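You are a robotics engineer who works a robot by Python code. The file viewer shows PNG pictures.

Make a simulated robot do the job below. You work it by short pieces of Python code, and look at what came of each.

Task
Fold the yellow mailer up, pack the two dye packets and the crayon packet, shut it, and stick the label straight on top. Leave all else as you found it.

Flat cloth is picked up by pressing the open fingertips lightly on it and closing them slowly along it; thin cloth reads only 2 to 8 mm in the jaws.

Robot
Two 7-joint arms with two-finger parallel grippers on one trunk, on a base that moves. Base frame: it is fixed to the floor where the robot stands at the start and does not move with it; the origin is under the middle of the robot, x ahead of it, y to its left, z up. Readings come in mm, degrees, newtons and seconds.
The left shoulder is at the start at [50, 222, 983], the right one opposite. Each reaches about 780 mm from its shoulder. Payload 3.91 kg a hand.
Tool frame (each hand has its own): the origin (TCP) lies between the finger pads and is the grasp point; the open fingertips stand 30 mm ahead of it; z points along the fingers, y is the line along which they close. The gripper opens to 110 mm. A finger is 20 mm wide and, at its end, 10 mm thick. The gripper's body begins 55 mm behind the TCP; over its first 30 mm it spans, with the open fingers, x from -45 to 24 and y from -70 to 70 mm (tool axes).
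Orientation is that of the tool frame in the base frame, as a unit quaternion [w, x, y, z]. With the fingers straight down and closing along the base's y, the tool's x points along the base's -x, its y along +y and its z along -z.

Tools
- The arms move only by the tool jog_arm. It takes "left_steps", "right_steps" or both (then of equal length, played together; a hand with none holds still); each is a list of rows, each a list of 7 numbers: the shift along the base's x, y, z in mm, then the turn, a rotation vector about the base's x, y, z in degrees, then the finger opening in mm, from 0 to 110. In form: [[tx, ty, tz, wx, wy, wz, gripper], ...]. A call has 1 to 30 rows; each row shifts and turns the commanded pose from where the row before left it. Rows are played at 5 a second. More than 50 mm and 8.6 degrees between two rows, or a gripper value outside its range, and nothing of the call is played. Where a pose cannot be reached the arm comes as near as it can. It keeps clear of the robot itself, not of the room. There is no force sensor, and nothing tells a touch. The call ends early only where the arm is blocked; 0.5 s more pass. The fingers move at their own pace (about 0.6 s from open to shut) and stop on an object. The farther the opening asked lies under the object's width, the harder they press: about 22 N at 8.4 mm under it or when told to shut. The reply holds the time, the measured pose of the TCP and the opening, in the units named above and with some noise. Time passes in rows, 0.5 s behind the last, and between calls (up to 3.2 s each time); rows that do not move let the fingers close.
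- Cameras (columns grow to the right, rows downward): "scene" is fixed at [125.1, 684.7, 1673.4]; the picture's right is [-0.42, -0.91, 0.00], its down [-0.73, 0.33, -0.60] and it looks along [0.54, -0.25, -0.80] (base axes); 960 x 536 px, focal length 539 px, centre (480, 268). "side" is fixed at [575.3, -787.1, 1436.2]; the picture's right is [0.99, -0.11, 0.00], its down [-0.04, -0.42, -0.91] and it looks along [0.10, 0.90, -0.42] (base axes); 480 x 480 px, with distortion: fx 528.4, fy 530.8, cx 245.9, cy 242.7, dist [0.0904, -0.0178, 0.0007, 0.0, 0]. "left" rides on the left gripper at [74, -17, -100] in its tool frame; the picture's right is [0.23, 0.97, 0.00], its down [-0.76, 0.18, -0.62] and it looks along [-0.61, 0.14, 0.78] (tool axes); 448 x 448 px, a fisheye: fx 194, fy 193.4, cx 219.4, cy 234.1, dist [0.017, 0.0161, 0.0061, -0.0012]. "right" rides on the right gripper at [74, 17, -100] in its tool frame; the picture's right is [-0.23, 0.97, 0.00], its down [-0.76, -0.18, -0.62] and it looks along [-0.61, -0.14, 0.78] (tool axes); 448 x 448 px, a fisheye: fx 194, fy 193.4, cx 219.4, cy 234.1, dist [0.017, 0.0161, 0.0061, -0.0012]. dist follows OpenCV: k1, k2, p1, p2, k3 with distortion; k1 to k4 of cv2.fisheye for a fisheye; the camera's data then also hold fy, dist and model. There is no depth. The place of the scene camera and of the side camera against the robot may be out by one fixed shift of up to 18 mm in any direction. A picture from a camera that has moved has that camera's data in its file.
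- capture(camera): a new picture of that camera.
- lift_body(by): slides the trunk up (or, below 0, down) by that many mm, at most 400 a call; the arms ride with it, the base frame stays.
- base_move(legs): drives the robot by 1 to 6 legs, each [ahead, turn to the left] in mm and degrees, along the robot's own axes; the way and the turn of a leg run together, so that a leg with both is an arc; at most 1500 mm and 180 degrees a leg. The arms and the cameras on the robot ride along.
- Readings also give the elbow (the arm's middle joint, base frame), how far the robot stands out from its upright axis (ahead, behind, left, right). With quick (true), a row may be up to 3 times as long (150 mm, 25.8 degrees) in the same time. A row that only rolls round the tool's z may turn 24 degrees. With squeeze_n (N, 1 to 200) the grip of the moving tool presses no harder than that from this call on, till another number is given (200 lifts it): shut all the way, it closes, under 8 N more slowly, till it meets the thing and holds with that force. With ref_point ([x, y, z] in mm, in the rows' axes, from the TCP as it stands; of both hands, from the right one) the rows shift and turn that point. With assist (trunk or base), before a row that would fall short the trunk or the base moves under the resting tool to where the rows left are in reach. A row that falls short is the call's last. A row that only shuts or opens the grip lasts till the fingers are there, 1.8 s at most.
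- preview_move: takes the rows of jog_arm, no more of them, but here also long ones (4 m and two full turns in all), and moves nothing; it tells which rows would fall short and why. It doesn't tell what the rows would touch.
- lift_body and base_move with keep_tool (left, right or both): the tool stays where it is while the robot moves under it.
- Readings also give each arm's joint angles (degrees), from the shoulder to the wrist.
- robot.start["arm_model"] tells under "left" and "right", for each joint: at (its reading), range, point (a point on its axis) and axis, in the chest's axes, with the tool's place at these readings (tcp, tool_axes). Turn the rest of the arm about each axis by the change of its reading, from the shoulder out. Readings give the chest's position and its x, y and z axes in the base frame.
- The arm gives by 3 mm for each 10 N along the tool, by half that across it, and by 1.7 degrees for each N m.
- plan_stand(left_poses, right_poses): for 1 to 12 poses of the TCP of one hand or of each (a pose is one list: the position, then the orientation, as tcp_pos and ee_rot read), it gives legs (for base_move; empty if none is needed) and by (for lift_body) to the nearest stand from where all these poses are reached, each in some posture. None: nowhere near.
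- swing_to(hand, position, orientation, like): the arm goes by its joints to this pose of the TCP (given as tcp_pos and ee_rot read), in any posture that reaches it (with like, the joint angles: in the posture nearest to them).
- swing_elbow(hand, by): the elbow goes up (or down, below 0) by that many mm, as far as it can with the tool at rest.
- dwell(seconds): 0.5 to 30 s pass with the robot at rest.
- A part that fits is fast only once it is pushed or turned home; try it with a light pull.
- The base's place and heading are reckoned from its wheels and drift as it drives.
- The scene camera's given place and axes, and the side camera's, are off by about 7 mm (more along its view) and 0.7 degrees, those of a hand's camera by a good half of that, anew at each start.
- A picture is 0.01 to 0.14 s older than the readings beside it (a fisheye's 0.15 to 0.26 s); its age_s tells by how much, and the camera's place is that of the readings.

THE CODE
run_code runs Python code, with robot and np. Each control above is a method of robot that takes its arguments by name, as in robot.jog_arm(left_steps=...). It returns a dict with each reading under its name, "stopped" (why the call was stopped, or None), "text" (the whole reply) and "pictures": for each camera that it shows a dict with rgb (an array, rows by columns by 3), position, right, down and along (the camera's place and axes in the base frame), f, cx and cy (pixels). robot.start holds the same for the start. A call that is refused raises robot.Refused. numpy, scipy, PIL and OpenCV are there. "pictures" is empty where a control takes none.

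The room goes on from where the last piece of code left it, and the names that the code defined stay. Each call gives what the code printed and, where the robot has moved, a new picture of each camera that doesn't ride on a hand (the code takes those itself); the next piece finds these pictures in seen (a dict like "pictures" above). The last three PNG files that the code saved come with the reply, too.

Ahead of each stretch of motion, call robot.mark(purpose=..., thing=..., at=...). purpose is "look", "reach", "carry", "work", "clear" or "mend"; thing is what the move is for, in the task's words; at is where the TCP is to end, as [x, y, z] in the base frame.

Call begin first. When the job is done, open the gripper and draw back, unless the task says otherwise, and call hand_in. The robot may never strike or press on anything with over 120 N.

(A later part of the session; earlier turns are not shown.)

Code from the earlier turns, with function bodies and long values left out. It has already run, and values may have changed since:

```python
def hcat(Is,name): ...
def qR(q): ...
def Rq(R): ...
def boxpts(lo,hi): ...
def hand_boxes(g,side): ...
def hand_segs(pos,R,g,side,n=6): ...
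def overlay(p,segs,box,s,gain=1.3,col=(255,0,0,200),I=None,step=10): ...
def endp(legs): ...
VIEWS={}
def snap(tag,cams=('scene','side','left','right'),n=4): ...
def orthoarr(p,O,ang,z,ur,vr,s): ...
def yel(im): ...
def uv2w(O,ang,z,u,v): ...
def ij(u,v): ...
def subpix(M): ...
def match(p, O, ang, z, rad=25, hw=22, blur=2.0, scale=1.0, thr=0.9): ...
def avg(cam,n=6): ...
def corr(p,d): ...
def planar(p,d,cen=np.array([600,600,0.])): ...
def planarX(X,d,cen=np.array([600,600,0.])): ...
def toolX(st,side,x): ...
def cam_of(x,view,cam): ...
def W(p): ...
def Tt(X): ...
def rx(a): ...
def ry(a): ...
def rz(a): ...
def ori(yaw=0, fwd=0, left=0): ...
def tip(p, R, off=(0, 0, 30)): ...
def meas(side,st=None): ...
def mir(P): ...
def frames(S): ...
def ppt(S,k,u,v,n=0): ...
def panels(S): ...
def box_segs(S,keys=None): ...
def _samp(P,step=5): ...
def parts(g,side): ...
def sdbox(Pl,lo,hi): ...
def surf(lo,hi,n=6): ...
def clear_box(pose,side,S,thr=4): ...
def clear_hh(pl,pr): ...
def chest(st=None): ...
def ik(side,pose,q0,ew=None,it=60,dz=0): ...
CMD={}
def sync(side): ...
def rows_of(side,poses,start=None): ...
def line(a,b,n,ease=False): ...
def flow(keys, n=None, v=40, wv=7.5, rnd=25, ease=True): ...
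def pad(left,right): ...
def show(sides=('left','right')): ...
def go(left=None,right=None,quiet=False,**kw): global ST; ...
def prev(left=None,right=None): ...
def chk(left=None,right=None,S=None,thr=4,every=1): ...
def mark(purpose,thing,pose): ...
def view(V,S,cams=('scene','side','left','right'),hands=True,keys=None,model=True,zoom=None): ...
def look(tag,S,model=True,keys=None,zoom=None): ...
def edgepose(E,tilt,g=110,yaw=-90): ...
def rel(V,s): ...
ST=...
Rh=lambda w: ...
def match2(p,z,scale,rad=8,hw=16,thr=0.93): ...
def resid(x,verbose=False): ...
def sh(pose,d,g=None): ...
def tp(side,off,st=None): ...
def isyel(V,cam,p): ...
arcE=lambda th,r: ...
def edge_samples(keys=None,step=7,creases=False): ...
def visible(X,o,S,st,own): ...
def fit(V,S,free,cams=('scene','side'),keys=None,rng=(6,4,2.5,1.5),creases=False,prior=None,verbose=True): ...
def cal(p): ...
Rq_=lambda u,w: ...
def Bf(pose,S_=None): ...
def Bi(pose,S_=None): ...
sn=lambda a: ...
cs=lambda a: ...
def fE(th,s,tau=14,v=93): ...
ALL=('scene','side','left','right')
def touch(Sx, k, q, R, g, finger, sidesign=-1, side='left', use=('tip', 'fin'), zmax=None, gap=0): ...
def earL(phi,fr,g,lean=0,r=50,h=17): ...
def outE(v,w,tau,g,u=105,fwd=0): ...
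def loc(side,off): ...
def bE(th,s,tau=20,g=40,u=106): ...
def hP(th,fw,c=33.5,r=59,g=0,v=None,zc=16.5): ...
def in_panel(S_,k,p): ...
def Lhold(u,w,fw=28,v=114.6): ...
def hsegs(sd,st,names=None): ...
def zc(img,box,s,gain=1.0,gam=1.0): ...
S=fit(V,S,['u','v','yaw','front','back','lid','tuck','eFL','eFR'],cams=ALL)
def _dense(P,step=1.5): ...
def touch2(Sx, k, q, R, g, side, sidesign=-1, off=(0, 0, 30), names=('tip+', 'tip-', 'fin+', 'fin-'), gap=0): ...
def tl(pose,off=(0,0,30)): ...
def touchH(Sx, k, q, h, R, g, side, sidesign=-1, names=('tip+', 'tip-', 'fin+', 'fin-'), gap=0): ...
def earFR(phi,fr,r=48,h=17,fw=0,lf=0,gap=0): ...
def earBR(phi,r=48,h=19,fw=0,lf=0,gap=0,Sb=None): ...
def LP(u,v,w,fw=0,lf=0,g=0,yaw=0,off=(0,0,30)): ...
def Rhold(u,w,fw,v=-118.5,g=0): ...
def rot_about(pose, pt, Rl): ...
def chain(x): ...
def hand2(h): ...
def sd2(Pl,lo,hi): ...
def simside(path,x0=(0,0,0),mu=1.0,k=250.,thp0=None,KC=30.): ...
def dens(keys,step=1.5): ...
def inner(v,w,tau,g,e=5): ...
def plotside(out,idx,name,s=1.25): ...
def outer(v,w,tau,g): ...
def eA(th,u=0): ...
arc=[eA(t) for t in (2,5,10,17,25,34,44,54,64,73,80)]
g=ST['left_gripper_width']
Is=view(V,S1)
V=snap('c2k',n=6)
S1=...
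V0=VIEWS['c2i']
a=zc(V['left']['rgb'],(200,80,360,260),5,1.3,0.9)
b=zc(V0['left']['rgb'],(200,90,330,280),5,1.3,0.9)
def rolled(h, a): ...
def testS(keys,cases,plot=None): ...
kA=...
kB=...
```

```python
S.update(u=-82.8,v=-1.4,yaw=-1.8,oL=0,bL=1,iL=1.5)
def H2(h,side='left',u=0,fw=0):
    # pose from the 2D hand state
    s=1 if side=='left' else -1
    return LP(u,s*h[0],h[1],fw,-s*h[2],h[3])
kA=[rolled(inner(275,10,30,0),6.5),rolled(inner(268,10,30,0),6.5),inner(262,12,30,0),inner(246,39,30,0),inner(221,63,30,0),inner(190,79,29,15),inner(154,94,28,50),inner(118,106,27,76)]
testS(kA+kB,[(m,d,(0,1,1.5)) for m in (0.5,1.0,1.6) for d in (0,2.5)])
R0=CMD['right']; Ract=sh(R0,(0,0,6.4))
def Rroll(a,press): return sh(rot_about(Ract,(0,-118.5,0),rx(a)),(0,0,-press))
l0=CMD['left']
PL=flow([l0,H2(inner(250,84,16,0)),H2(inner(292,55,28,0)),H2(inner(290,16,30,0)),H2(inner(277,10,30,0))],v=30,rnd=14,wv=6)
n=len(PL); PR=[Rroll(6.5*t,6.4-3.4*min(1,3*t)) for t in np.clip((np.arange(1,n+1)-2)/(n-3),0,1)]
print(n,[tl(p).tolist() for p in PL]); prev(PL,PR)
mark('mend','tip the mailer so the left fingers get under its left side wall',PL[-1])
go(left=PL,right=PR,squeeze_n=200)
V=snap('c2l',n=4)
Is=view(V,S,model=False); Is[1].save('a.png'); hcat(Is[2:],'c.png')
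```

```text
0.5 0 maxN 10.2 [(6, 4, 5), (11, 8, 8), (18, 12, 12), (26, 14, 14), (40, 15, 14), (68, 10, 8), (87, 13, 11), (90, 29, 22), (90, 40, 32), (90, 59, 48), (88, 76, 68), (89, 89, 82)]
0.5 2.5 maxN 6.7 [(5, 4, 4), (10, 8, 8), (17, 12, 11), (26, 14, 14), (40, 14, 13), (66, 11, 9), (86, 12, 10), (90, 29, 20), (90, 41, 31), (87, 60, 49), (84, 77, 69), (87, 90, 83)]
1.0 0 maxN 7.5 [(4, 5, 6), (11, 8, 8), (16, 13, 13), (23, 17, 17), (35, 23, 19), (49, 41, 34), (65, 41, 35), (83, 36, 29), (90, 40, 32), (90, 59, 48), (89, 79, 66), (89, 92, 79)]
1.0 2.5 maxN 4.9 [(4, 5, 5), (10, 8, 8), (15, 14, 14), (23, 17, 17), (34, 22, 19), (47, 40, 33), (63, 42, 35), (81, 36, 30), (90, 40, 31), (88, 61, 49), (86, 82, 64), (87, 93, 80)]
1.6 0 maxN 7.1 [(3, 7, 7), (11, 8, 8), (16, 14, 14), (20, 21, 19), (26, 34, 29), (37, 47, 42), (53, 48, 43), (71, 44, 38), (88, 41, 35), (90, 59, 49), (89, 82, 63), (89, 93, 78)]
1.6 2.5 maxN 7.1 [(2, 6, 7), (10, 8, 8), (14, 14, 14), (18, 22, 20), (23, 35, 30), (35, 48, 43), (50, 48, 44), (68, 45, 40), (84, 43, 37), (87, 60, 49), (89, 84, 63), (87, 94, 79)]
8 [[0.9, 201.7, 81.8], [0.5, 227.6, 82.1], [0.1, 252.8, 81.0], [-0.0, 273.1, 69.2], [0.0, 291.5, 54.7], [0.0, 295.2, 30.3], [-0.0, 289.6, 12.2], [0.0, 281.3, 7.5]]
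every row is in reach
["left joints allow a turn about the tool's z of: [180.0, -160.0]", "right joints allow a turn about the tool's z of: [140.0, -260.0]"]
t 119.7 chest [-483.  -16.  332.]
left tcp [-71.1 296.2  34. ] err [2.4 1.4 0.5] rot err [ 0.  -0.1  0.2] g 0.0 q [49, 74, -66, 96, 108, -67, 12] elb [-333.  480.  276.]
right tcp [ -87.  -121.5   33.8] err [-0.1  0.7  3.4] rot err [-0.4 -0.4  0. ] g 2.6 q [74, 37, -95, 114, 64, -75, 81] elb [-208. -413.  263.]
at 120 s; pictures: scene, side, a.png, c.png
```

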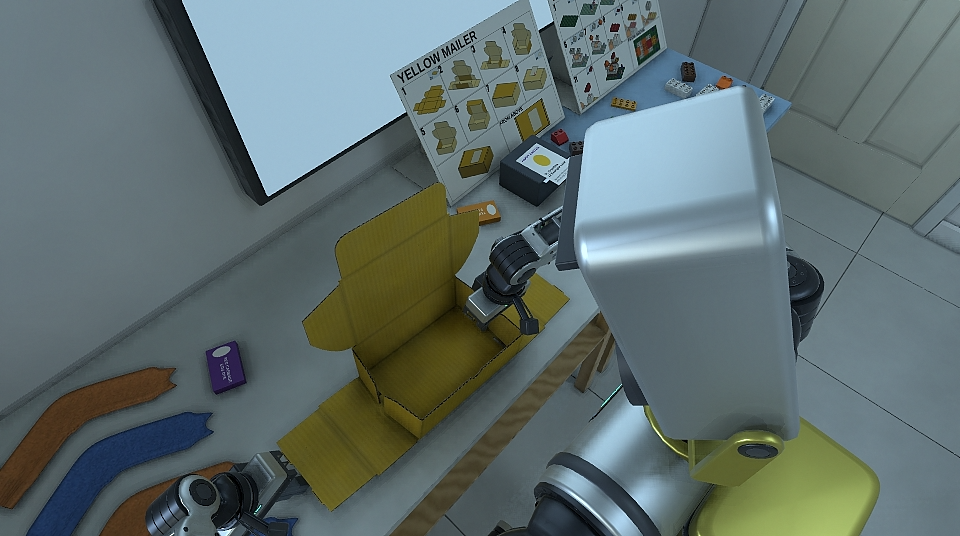

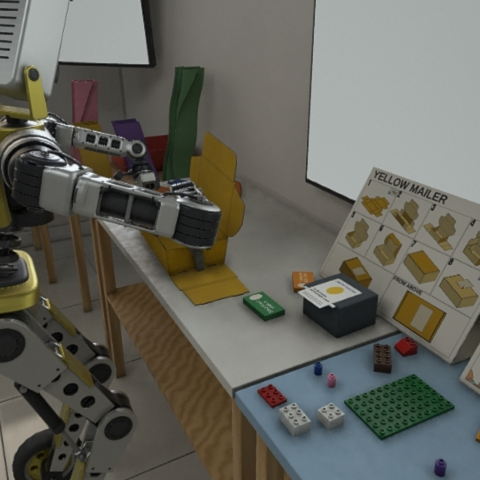

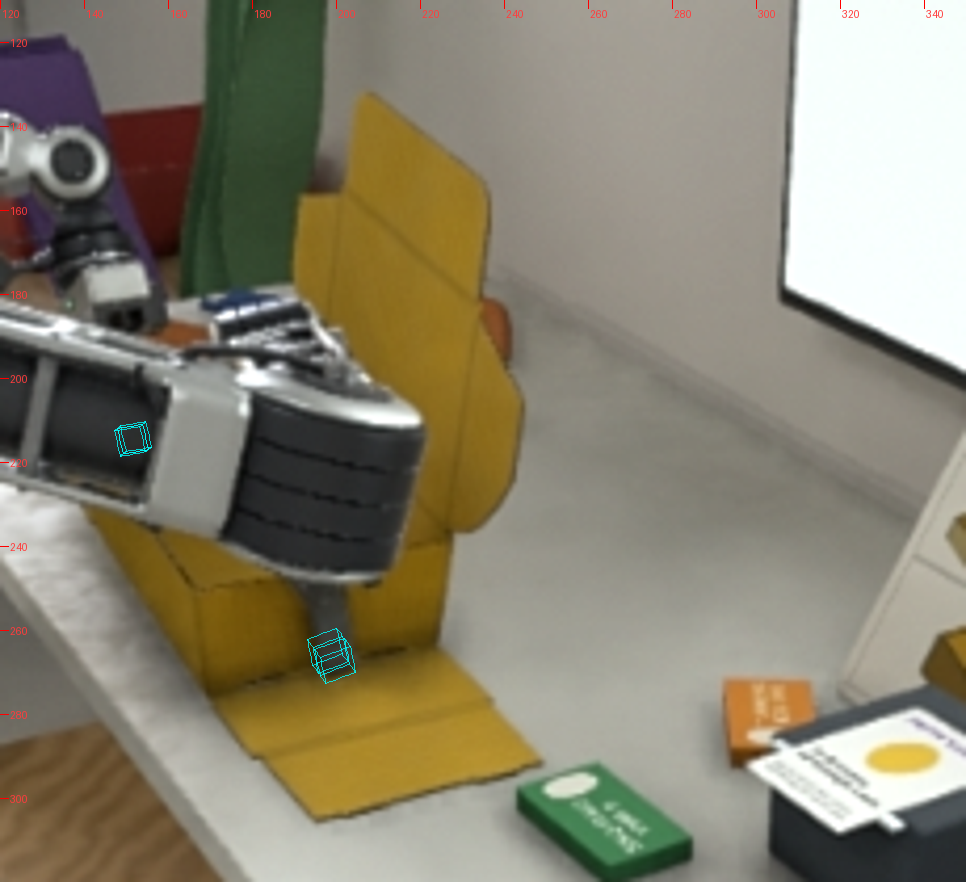

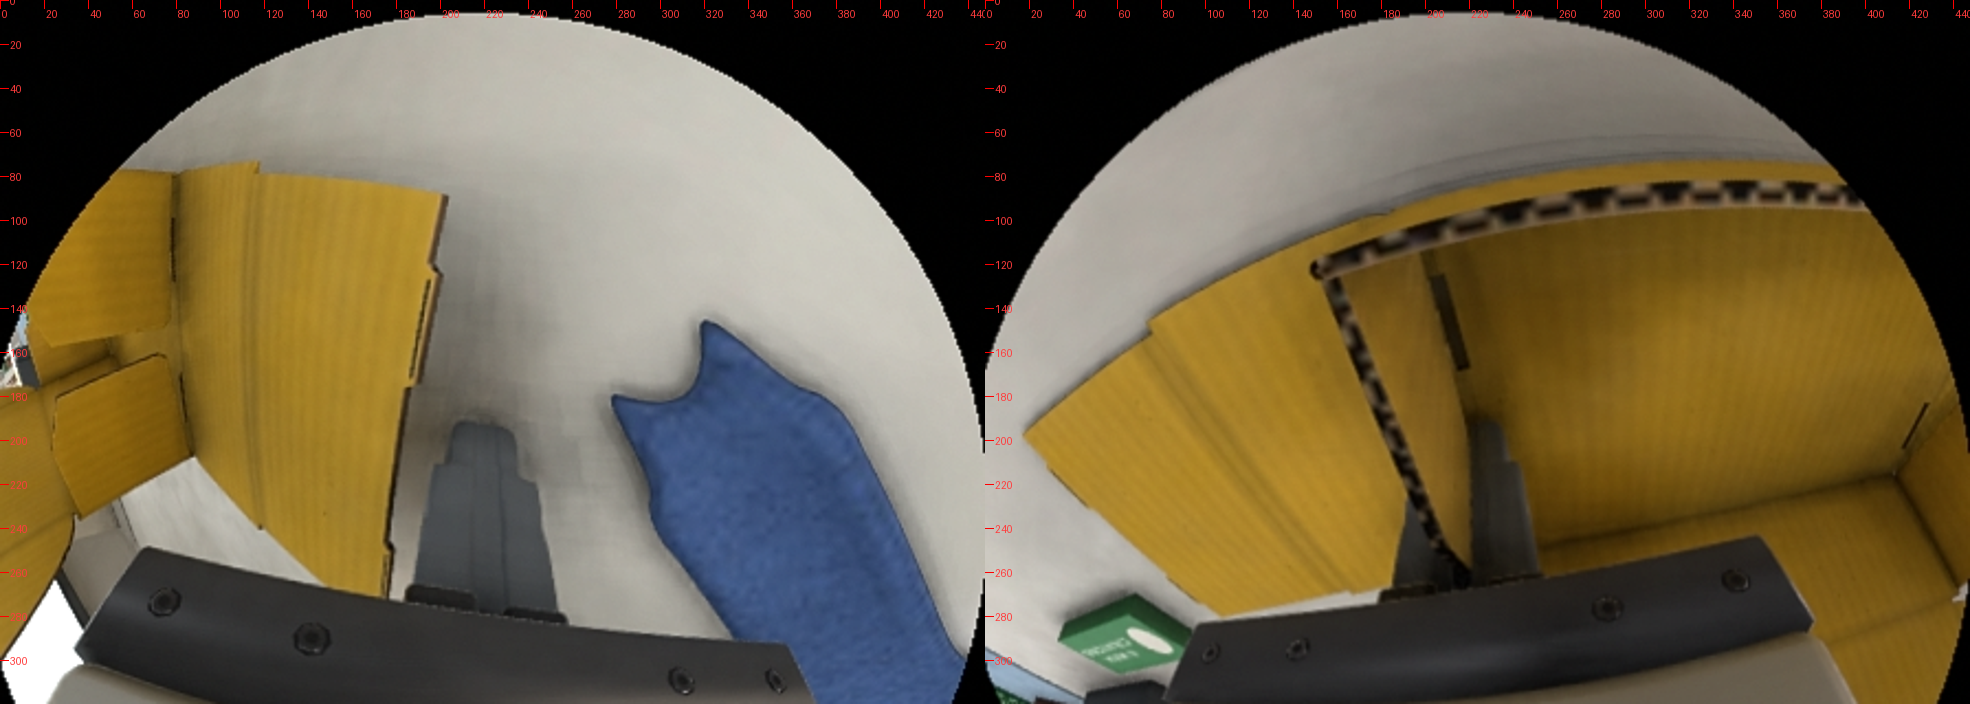

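```python
_frames0=globals().get('_frames0',frames)
def frames(S):
    F=_frames0(S); a=S.get('roll',0); b=S.get('pitch',0); dw=S.get('dw',0)
    if not a and not b and not dw: return F
    Rz=rz(S.get('yaw',0)); piv=Rz@np.array([0,S.get('pv',-118.5),0.])+[S.get('u',0),S.get('v',0),0]; Rr=Rz@rx(a)@ry(b)@Rz.T
    return {k:(Rr@R,piv+Rr@(t-piv)+[0,0,dw]) for k,(R,t) in F.items()}
S1=fit(V,dict(S,roll=6,oR=6),['u','v','yaw','roll','front','back','lid','oL','iL','oR','eFL','eBL'],cams=ALL,rng=(6,4,2.5,1.5))
R_,t_=frames(S1)['iL']; E=R_@np.array([0,279.3,0])+t_; print('edge',Bi((E,np.eye(3),0))[0].round(1),'in tool',((E-meas('left')[0])@meas('left')[1]).round(1))
Is=view(V,S1); Is[0].save('a.png'); hcat(Is[2:],'c.png')
```

```text
{'u': -81.7, 'v': -2.8, 'yaw': -1.9, 'roll': 3.3, 'front': 84.8, 'back': 82.4, 'lid': 0.3, 'oL': 0.3, 'iL': 1.0, 'oR': 9.7, 'eFL': 79.8, 'eBL': 80.0} n [('scene', 254), ('side', 113), ('left', 64), ('right', 47)] med 0.36
edge [  1.6 275.3  43.9] in tool [  0.8 -24.4   2.6]
at 120 s; pictures: a.png, c.png
```

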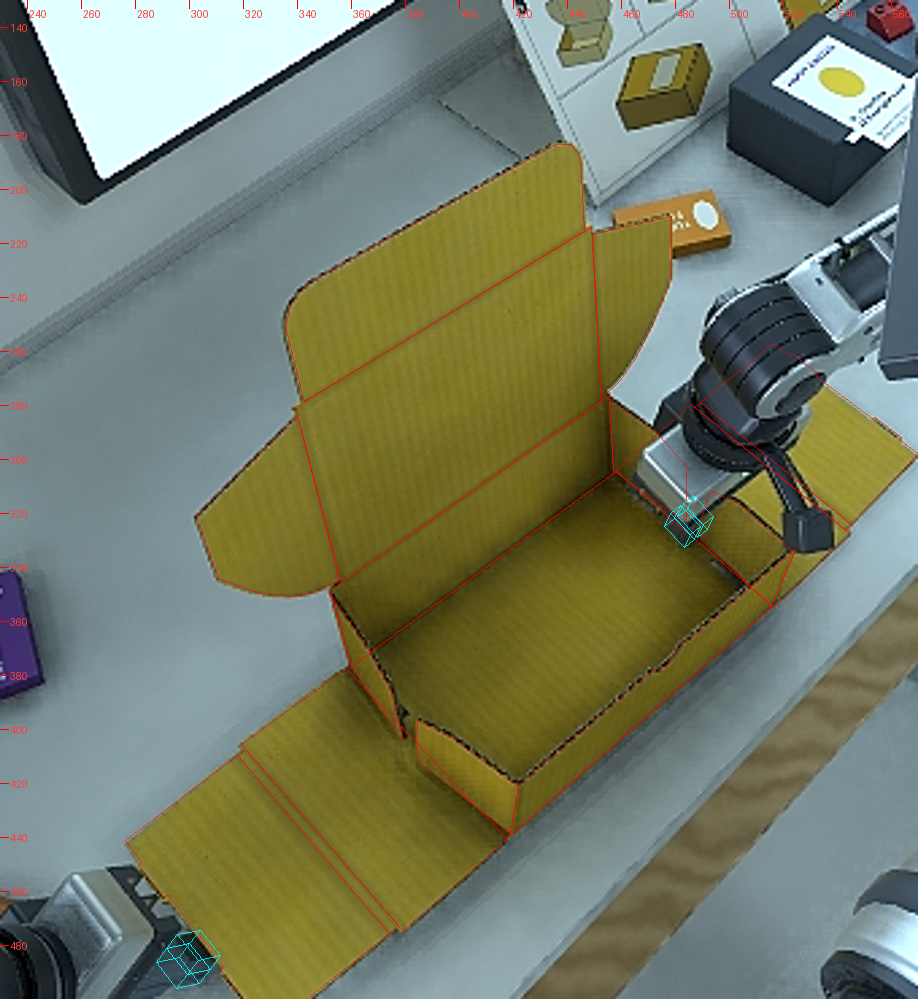

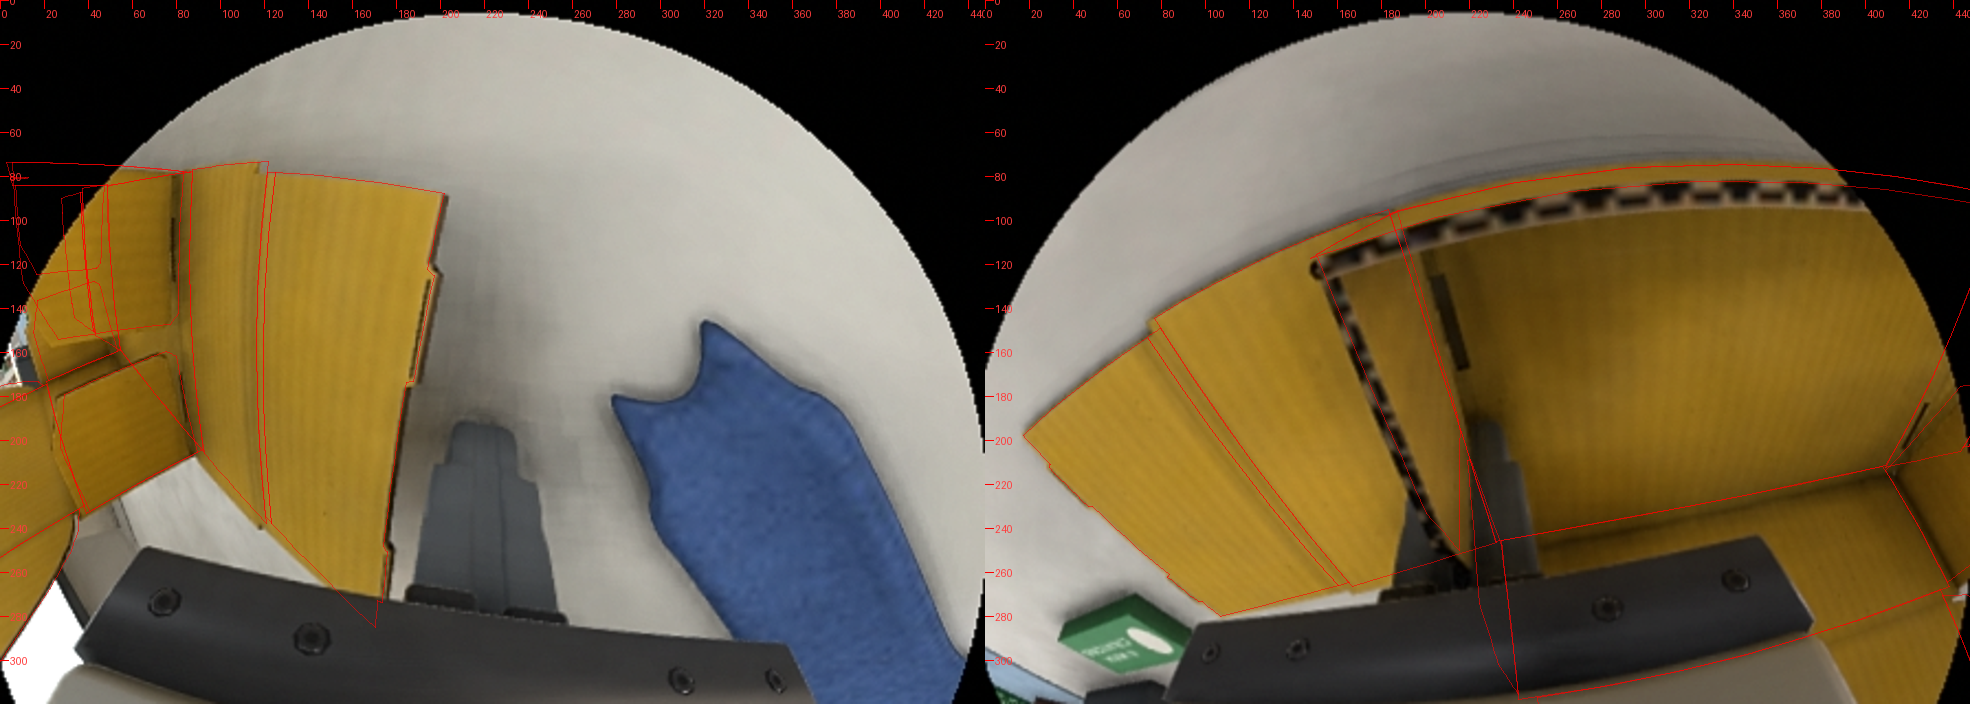

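```python
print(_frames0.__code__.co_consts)
def frames(S):
    F=_frames0(S); a=S.get('tilt',0)
    if not a: return F
    Rz=rz(S.get('yaw',0)); piv=Rz@np.array([0,S.get('pv',-118.5),0.])+[S.get('u',0),S.get('v',0),0]; Rr=Rz@rx(a)@Rz.T
    return {k:(Rr@R,piv+Rr@(t-piv)) for k,(R,t) in F.items()}
S1=fit(V,dict(S,tilt=6,oR=6),['u','v','yaw','tilt','front','back','lid','oL','iL','oR','eFL','eBL'],cams=ALL,rng=(6,4,2.5,1.5))
R_,t_=frames(S1)['iL']; E=R_@np.array([0,279.3,0])+t_; print('edge',Bi((E,np.eye(3),0))[0].round(1),'in tool',((E-meas('left')[0])@meas('left')[1]).round(1))
Is=view(V,S1); hcat(Is[2:],'c.png')
```

```text
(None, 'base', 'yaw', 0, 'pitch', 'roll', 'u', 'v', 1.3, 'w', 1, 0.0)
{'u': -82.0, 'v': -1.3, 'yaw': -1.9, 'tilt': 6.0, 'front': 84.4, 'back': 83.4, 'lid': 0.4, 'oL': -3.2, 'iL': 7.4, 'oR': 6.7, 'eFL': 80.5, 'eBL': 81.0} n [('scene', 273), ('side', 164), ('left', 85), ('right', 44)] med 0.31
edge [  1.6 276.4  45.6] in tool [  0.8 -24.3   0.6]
at 120 s; pictures: c.png
```

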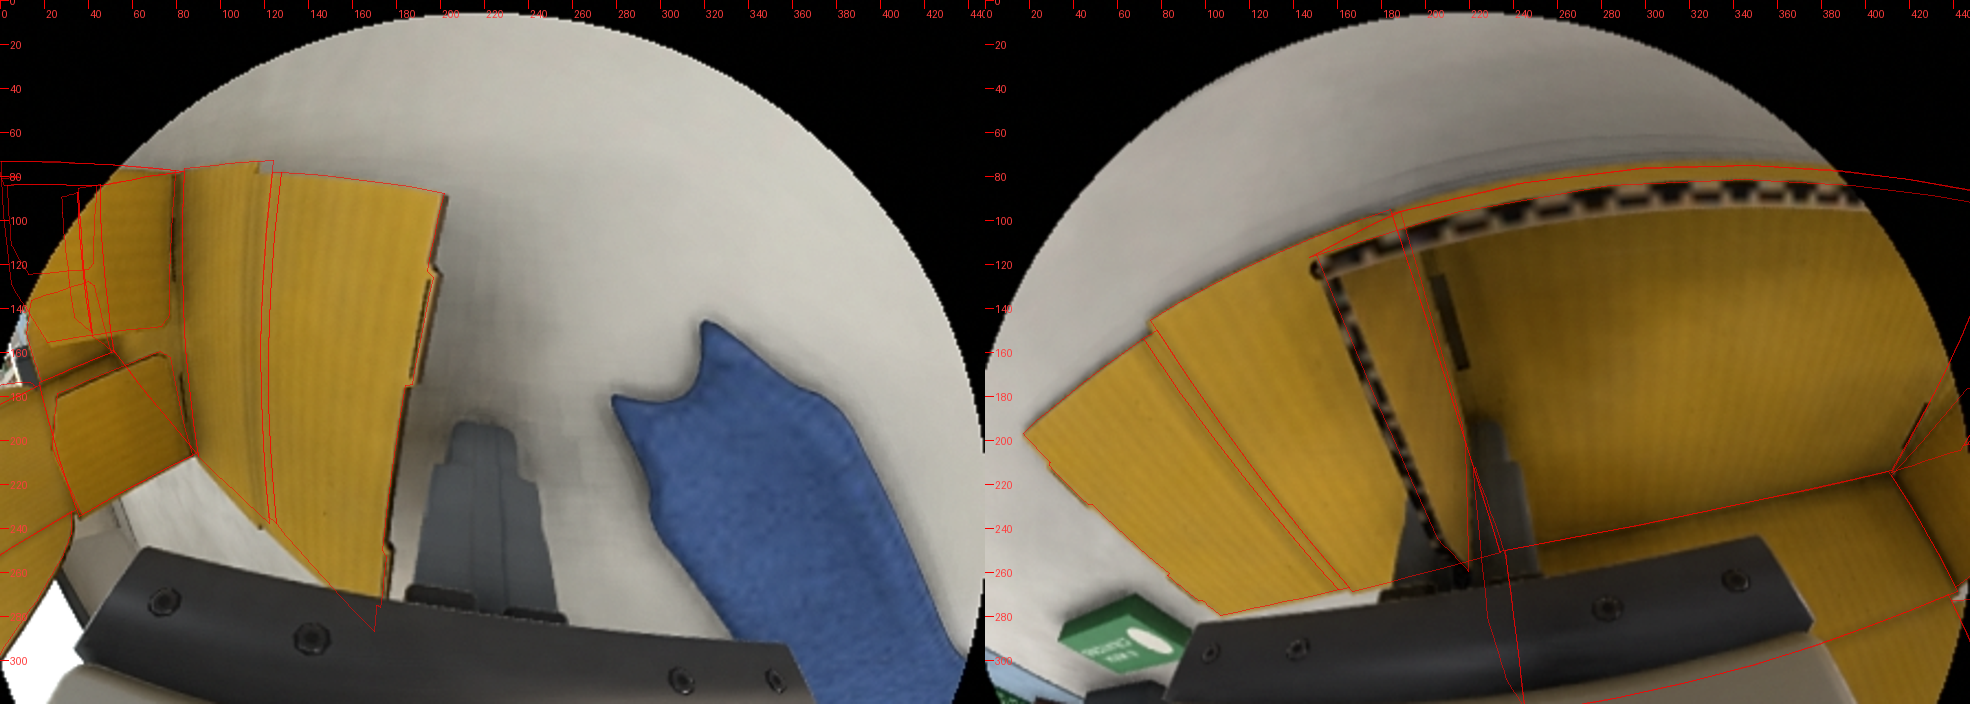

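```python
S.update(u=-82.5,v=-1.4,yaw=-1.9,front=84.5,back=83.6)
k1=[inner(269,10,30,0),inner(267,10.5,30,0),inner(264.5,11.5,30,0),inner(261.5,14,30,0)]
PL=[H2(h) for h in k1]; PL+=flow([PL[-1]]+[H2(h) for h in (inner(246,39,30,0),inner(221,63,30,0),inner(190,79,29,15),inner(154,94,28,50))],v=21,rnd=8)
PR=[CMD['right'],Rroll(4.8,3),Rroll(2.4,3),Rroll(0.4,4),R0]
print(len(PL)); prev(PL,PR)
mark('work','raise the left side wall of the mailer',PL[-1])
go(left=PL,right=PR,squeeze_n=200)
V=snap('c2m',n=4)
Is=view(V,S,model=False); Is[0].save('a.png'); hcat(Is[2:],'c.png')
```

```text
11
every row is in reach
["left joints allow a turn about the tool's z of: [210.0, -130.0]", "right joints allow a turn about the tool's z of: [120.0, -260.0]"]
t 122.3 chest [-484.  -16.  332.]
left tcp [-75.6 194.3 104.3] err [ 0.5  1.2 -2.1] rot err [-0.2 -0.3  0.3] g 48.9 q [58, 68, -63, 111, 100, -73, 38] elb [-296.  466.  271.]
right tcp [ -86.3 -119.7   34.8] err [ 0.5 -1.3  7.7] rot err [ 0.  -0.4 -0.2] g 2.6 q [76, 32, -96, 112, 63, -81, 83] elb [-195. -393.  266.]
at 122 s; pictures: scene, side, a.png, c.png
```

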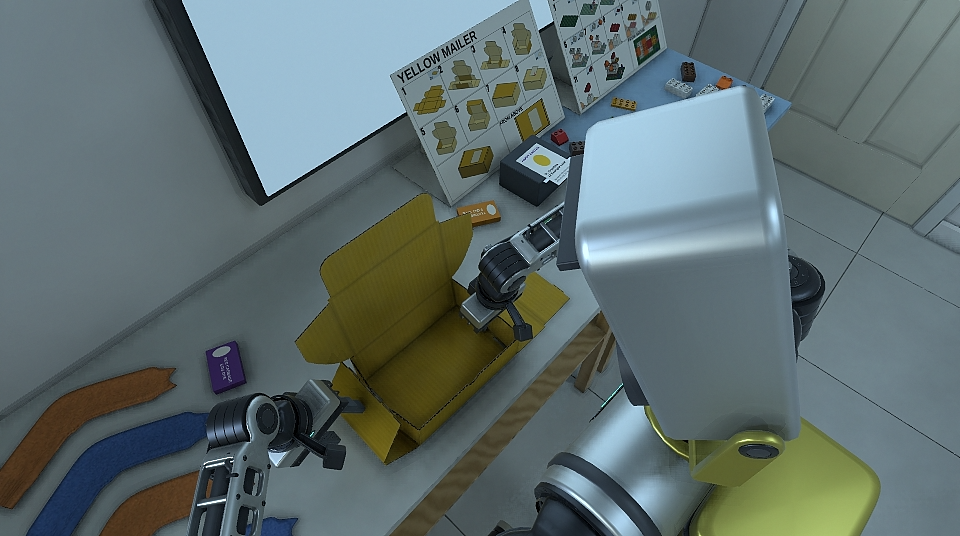

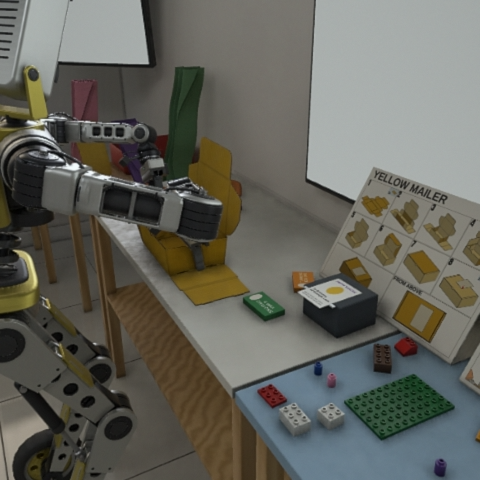

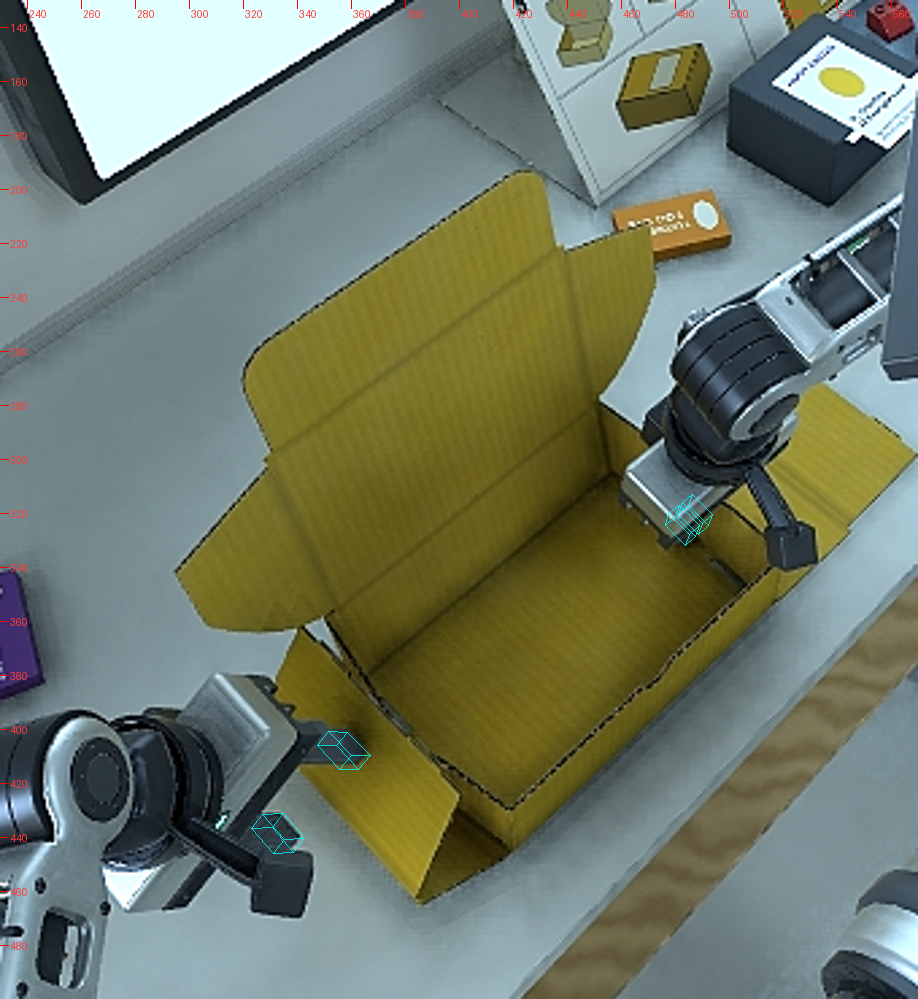

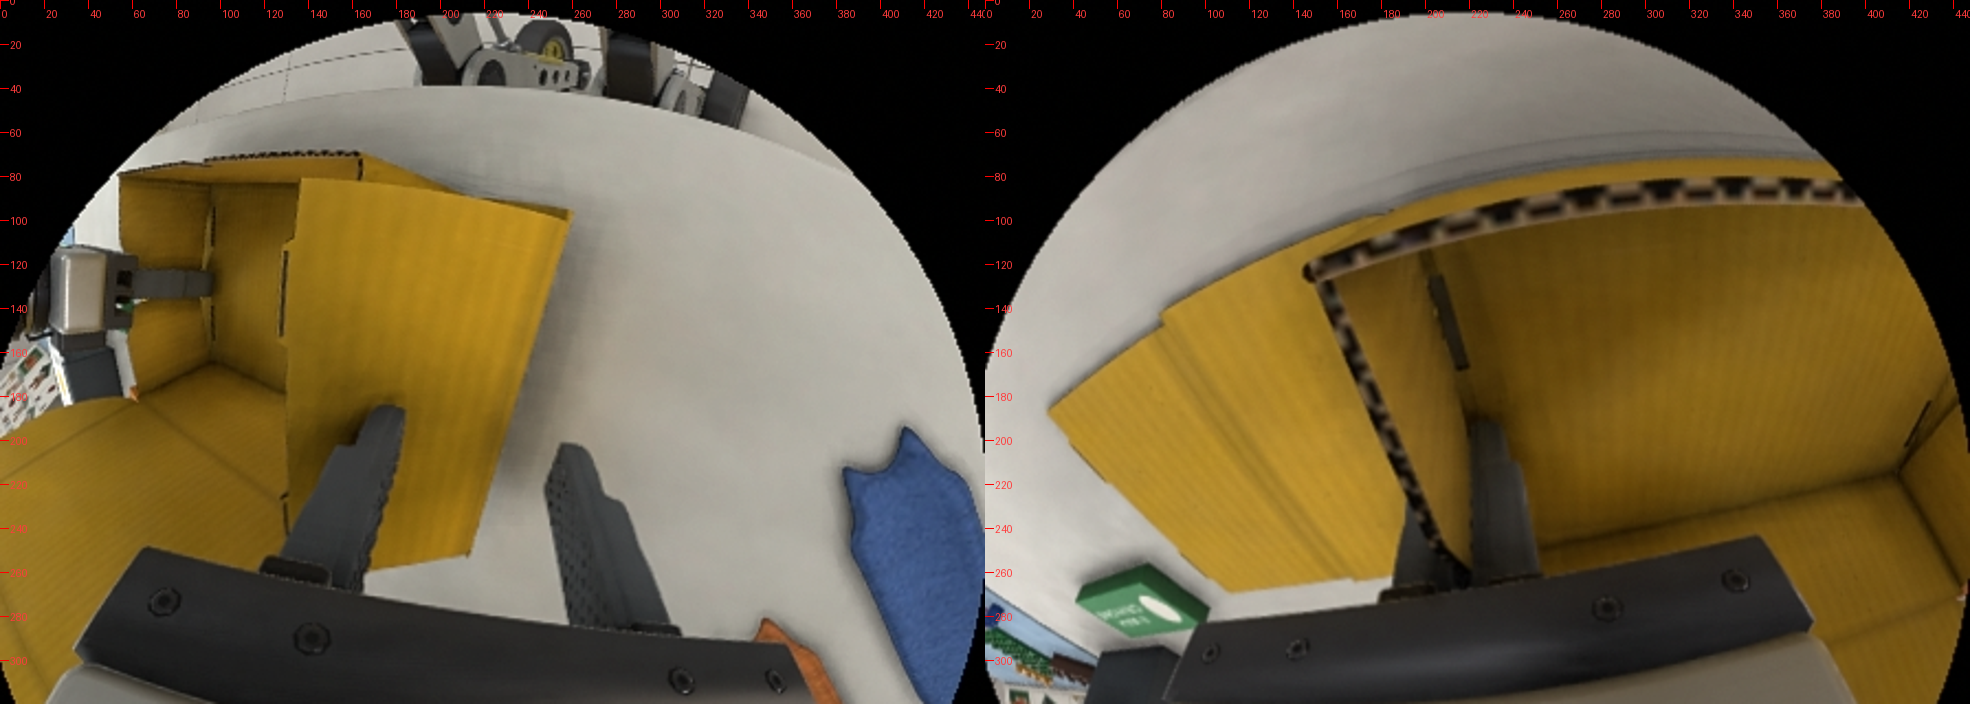

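```python
S1=fit(V,dict(S,oL=40,bL=46,iL=42),['u','v','yaw','front','back','lid','oL','iL'],cams=ALL,rng=(8,5,3,1.5))
Is=view(V,S1); Is[0].save('a.png'); hcat(Is[2:],'c.png')
hnow=inner(154,94,28,50); x0=(S1['oL'],S1['bL'],S1['iL']); thp=[max(0,0.6*a-10) for a in x0]
kC=[hnow,inner(134,104,27,62),inner(112,109,26,70),inner(92,108,26,68),outer(120.6,73,25,53)]
for mu in (1.0,1.6,2.5):
    out=simside(dens(kC+kB[2:],1.5),x0=x0,thp0=thp,mu=mu)
    print(mu,'maxN',max(max([n[2] for n in o[2]]+[0]) for o in out[:-8]),[tuple(out[i][1].round(0).astype(int).tolist()) for i in np.linspace(0,len(out)-1,12).astype(int)])
    if mu==1.6: plotside(out,np.linspace(0,len(out)-1,12).astype(int),'b.png')
```

```text
{'u': -82.3, 'v': -2.5, 'yaw': -1.6, 'front': 84.0, 'back': 83.2, 'lid': 0.4, 'oL': 38.9, 'iL': 40.0} n [('scene', 218), ('side', 164), ('left', 82), ('right', 54)] med 0.41
1.0 maxN 7.5 [(41, 47, 41), (50, 45, 40), (59, 44, 38), (68, 42, 37), (77, 41, 35), (86, 40, 34), (89, 44, 37), (89, 52, 49), (89, 68, 53), (89, 79, 62), (88, 84, 72), (89, 92, 79)]
1.6 maxN 7.9 [(41, 47, 41), (50, 45, 40), (59, 44, 38), (68, 42, 37), (77, 41, 35), (86, 40, 34), (89, 44, 37), (89, 50, 52), (90, 72, 49), (90, 82, 59), (88, 87, 70), (89, 93, 78)]
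2.5 maxN 10.2 [(41, 47, 41), (50, 45, 39), (59, 44, 38), (68, 42, 37), (77, 41, 35), (86, 40, 34), (90, 43, 37), (89, 48, 54), (90, 74, 47), (90, 87, 55), (90, 92, 65), (89, 98, 73)]
at 122 s; pictures: a.png, c.png, b.png
```

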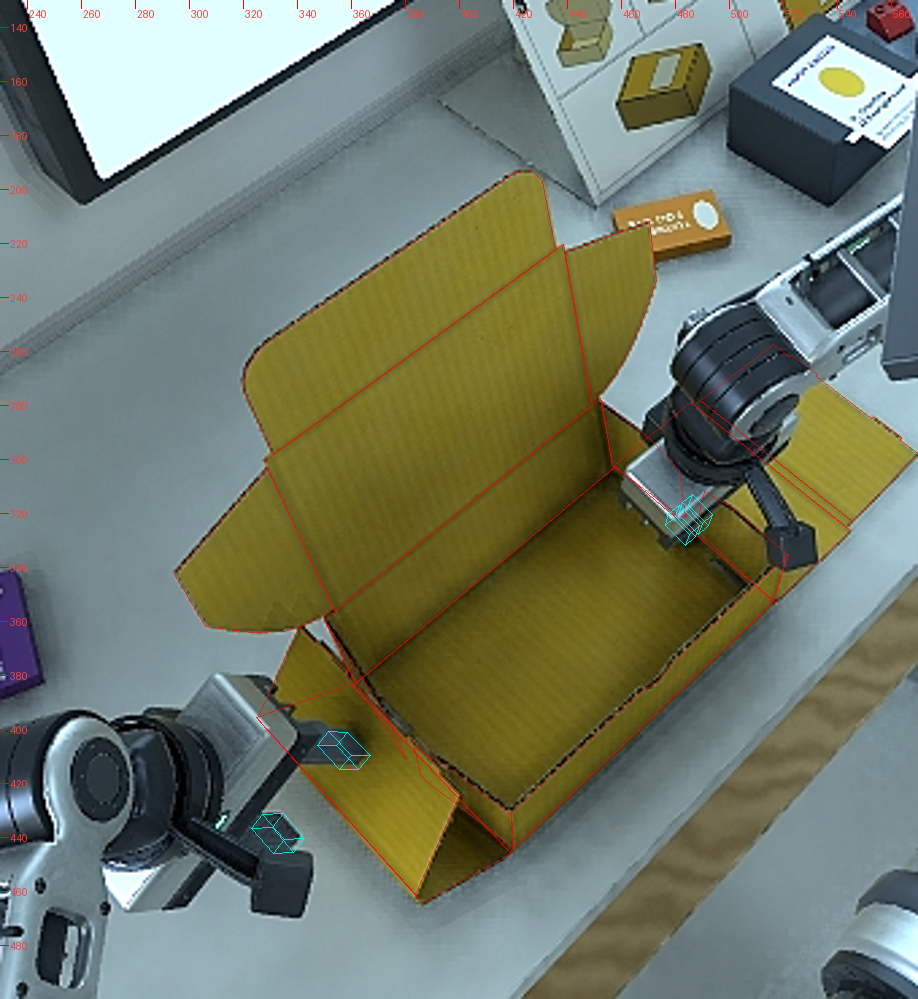

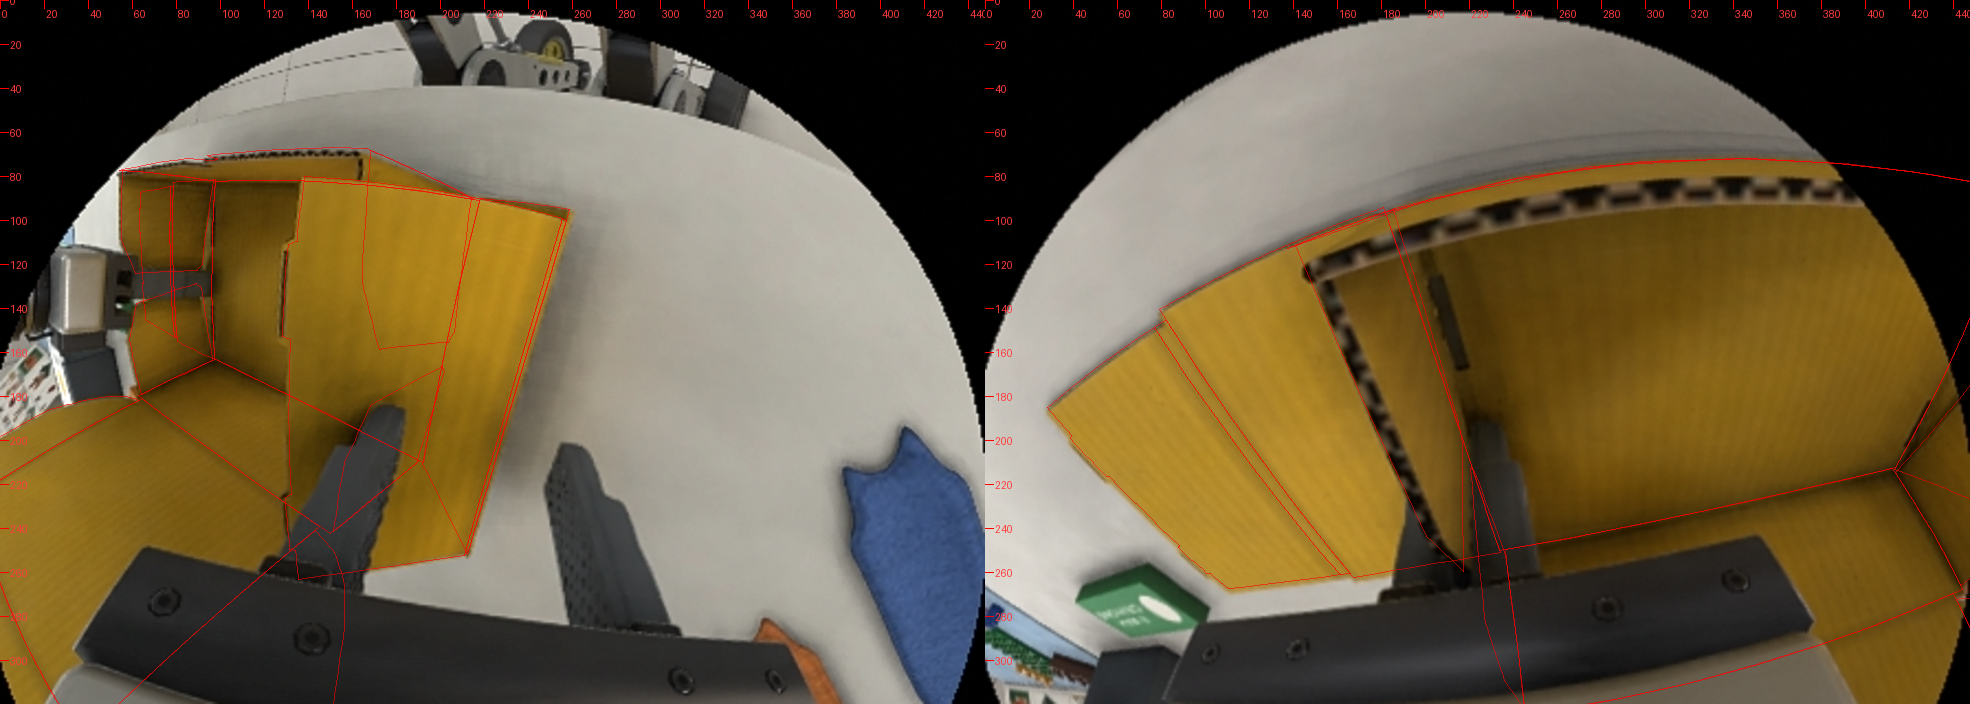

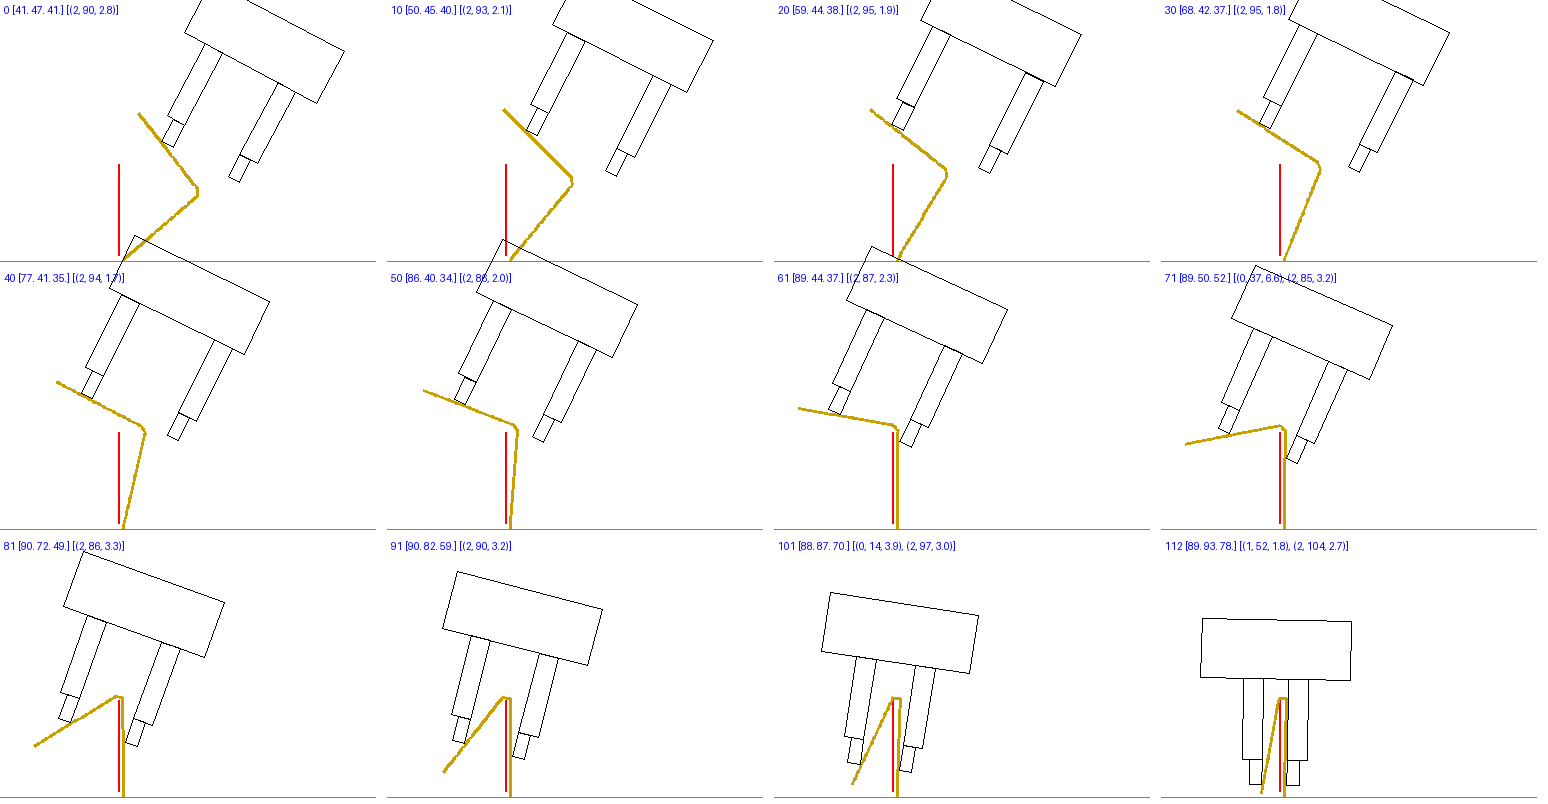

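```python
S.update(u=-82.3,v=-2.0,yaw=-1.7,front=84.5,back=83.4)
PL=flow([CMD['left'],H2(inner(140,101.5,27.3,58)),H2(inner(126,106,26.7,65))],n=3,rnd=5)
mark('work','raise the left side wall of the mailer',H2(outer(120.6,73,25,53)))
go(left=PL)
V=snap('c2n',n=3)
S1=fit(V,dict(S,oL=57,bL=44,iL=39),['oL','iL'],cams=('scene','left'),keys=['oL','iL','bL'],rng=(10,6,3,1.5))
if S1['oL']>51:
    PL=flow([CMD['left']]+[H2(h) for h in (inner(112,109,26,70),inner(92,108,26,68),outer(120.6,73,25,53))],n=5,rnd=8)
    go(left=PL)
    V=snap('c2o',n=4)
    S1=fit(V,dict(S,oL=89,bL=44,iL=38,eFL=89,eBL=89),['u','v','yaw','front','back','lid','oL','iL'],cams=ALL,rng=(6,4,2.5,1.5))
Is=view(V,S1); Is[0].save('a.png'); hcat(Is[2:],'c.png')
```

```text
["left joints allow a turn about the tool's z of: [210.0, -120.0]"]
t 123.3 chest [-484.  -16.  332.]
left tcp [-76.2 171.3 116.4] err [0.9 0.3 0.4] rot err [-0.  -0.1  0.4] g 65.1 q [60, 64, -63, 113, 97, -75, 45] elb [-282.  457.  268.]
right tcp [ -86.3 -119.7   34.8] err [ 0.5 -1.3  7.7] rot err [ 0.  -0.4 -0.2] g 2.6 q [76, 32, -96, 112, 63, -81, 83] elb [-195. -393.  266.]
{'oL': 58.2, 'iL': 34.2} n [('scene', 44), ('left', 27)] med 0.5
["left joints allow a turn about the tool's z of: [220.0, -110.0]"]
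t 124.6 chest [-483.  -17.  332.]
left tcp [-78.5 107.5 110.7] err [ 0.6  0.3 -0.7] rot err [-0.   0.1 -0. ] g 52.9 q [63, 54, -68, 114, 90, -75, 56] elb [-240.  426.  255.]
right tcp [ -86.3 -119.7   34.8] err [ 0.5 -1.3  7.7] rot err [-0.  -0.4 -0.1] g 2.6 q [76, 32, -96, 111, 63, -81, 83] elb [-195. -393.  266.]
{'u': -82.8, 'v': -2.4, 'yaw': -1.5, 'front': 84.3, 'back': 83.9, 'lid': -0.6, 'oL': 87.9, 'iL': 32.0} n [('scene', 155), ('side', 162), ('left', 104), ('right', 58)] med 0.27
at 125 s; pictures: scene, side, a.png, c.png
```

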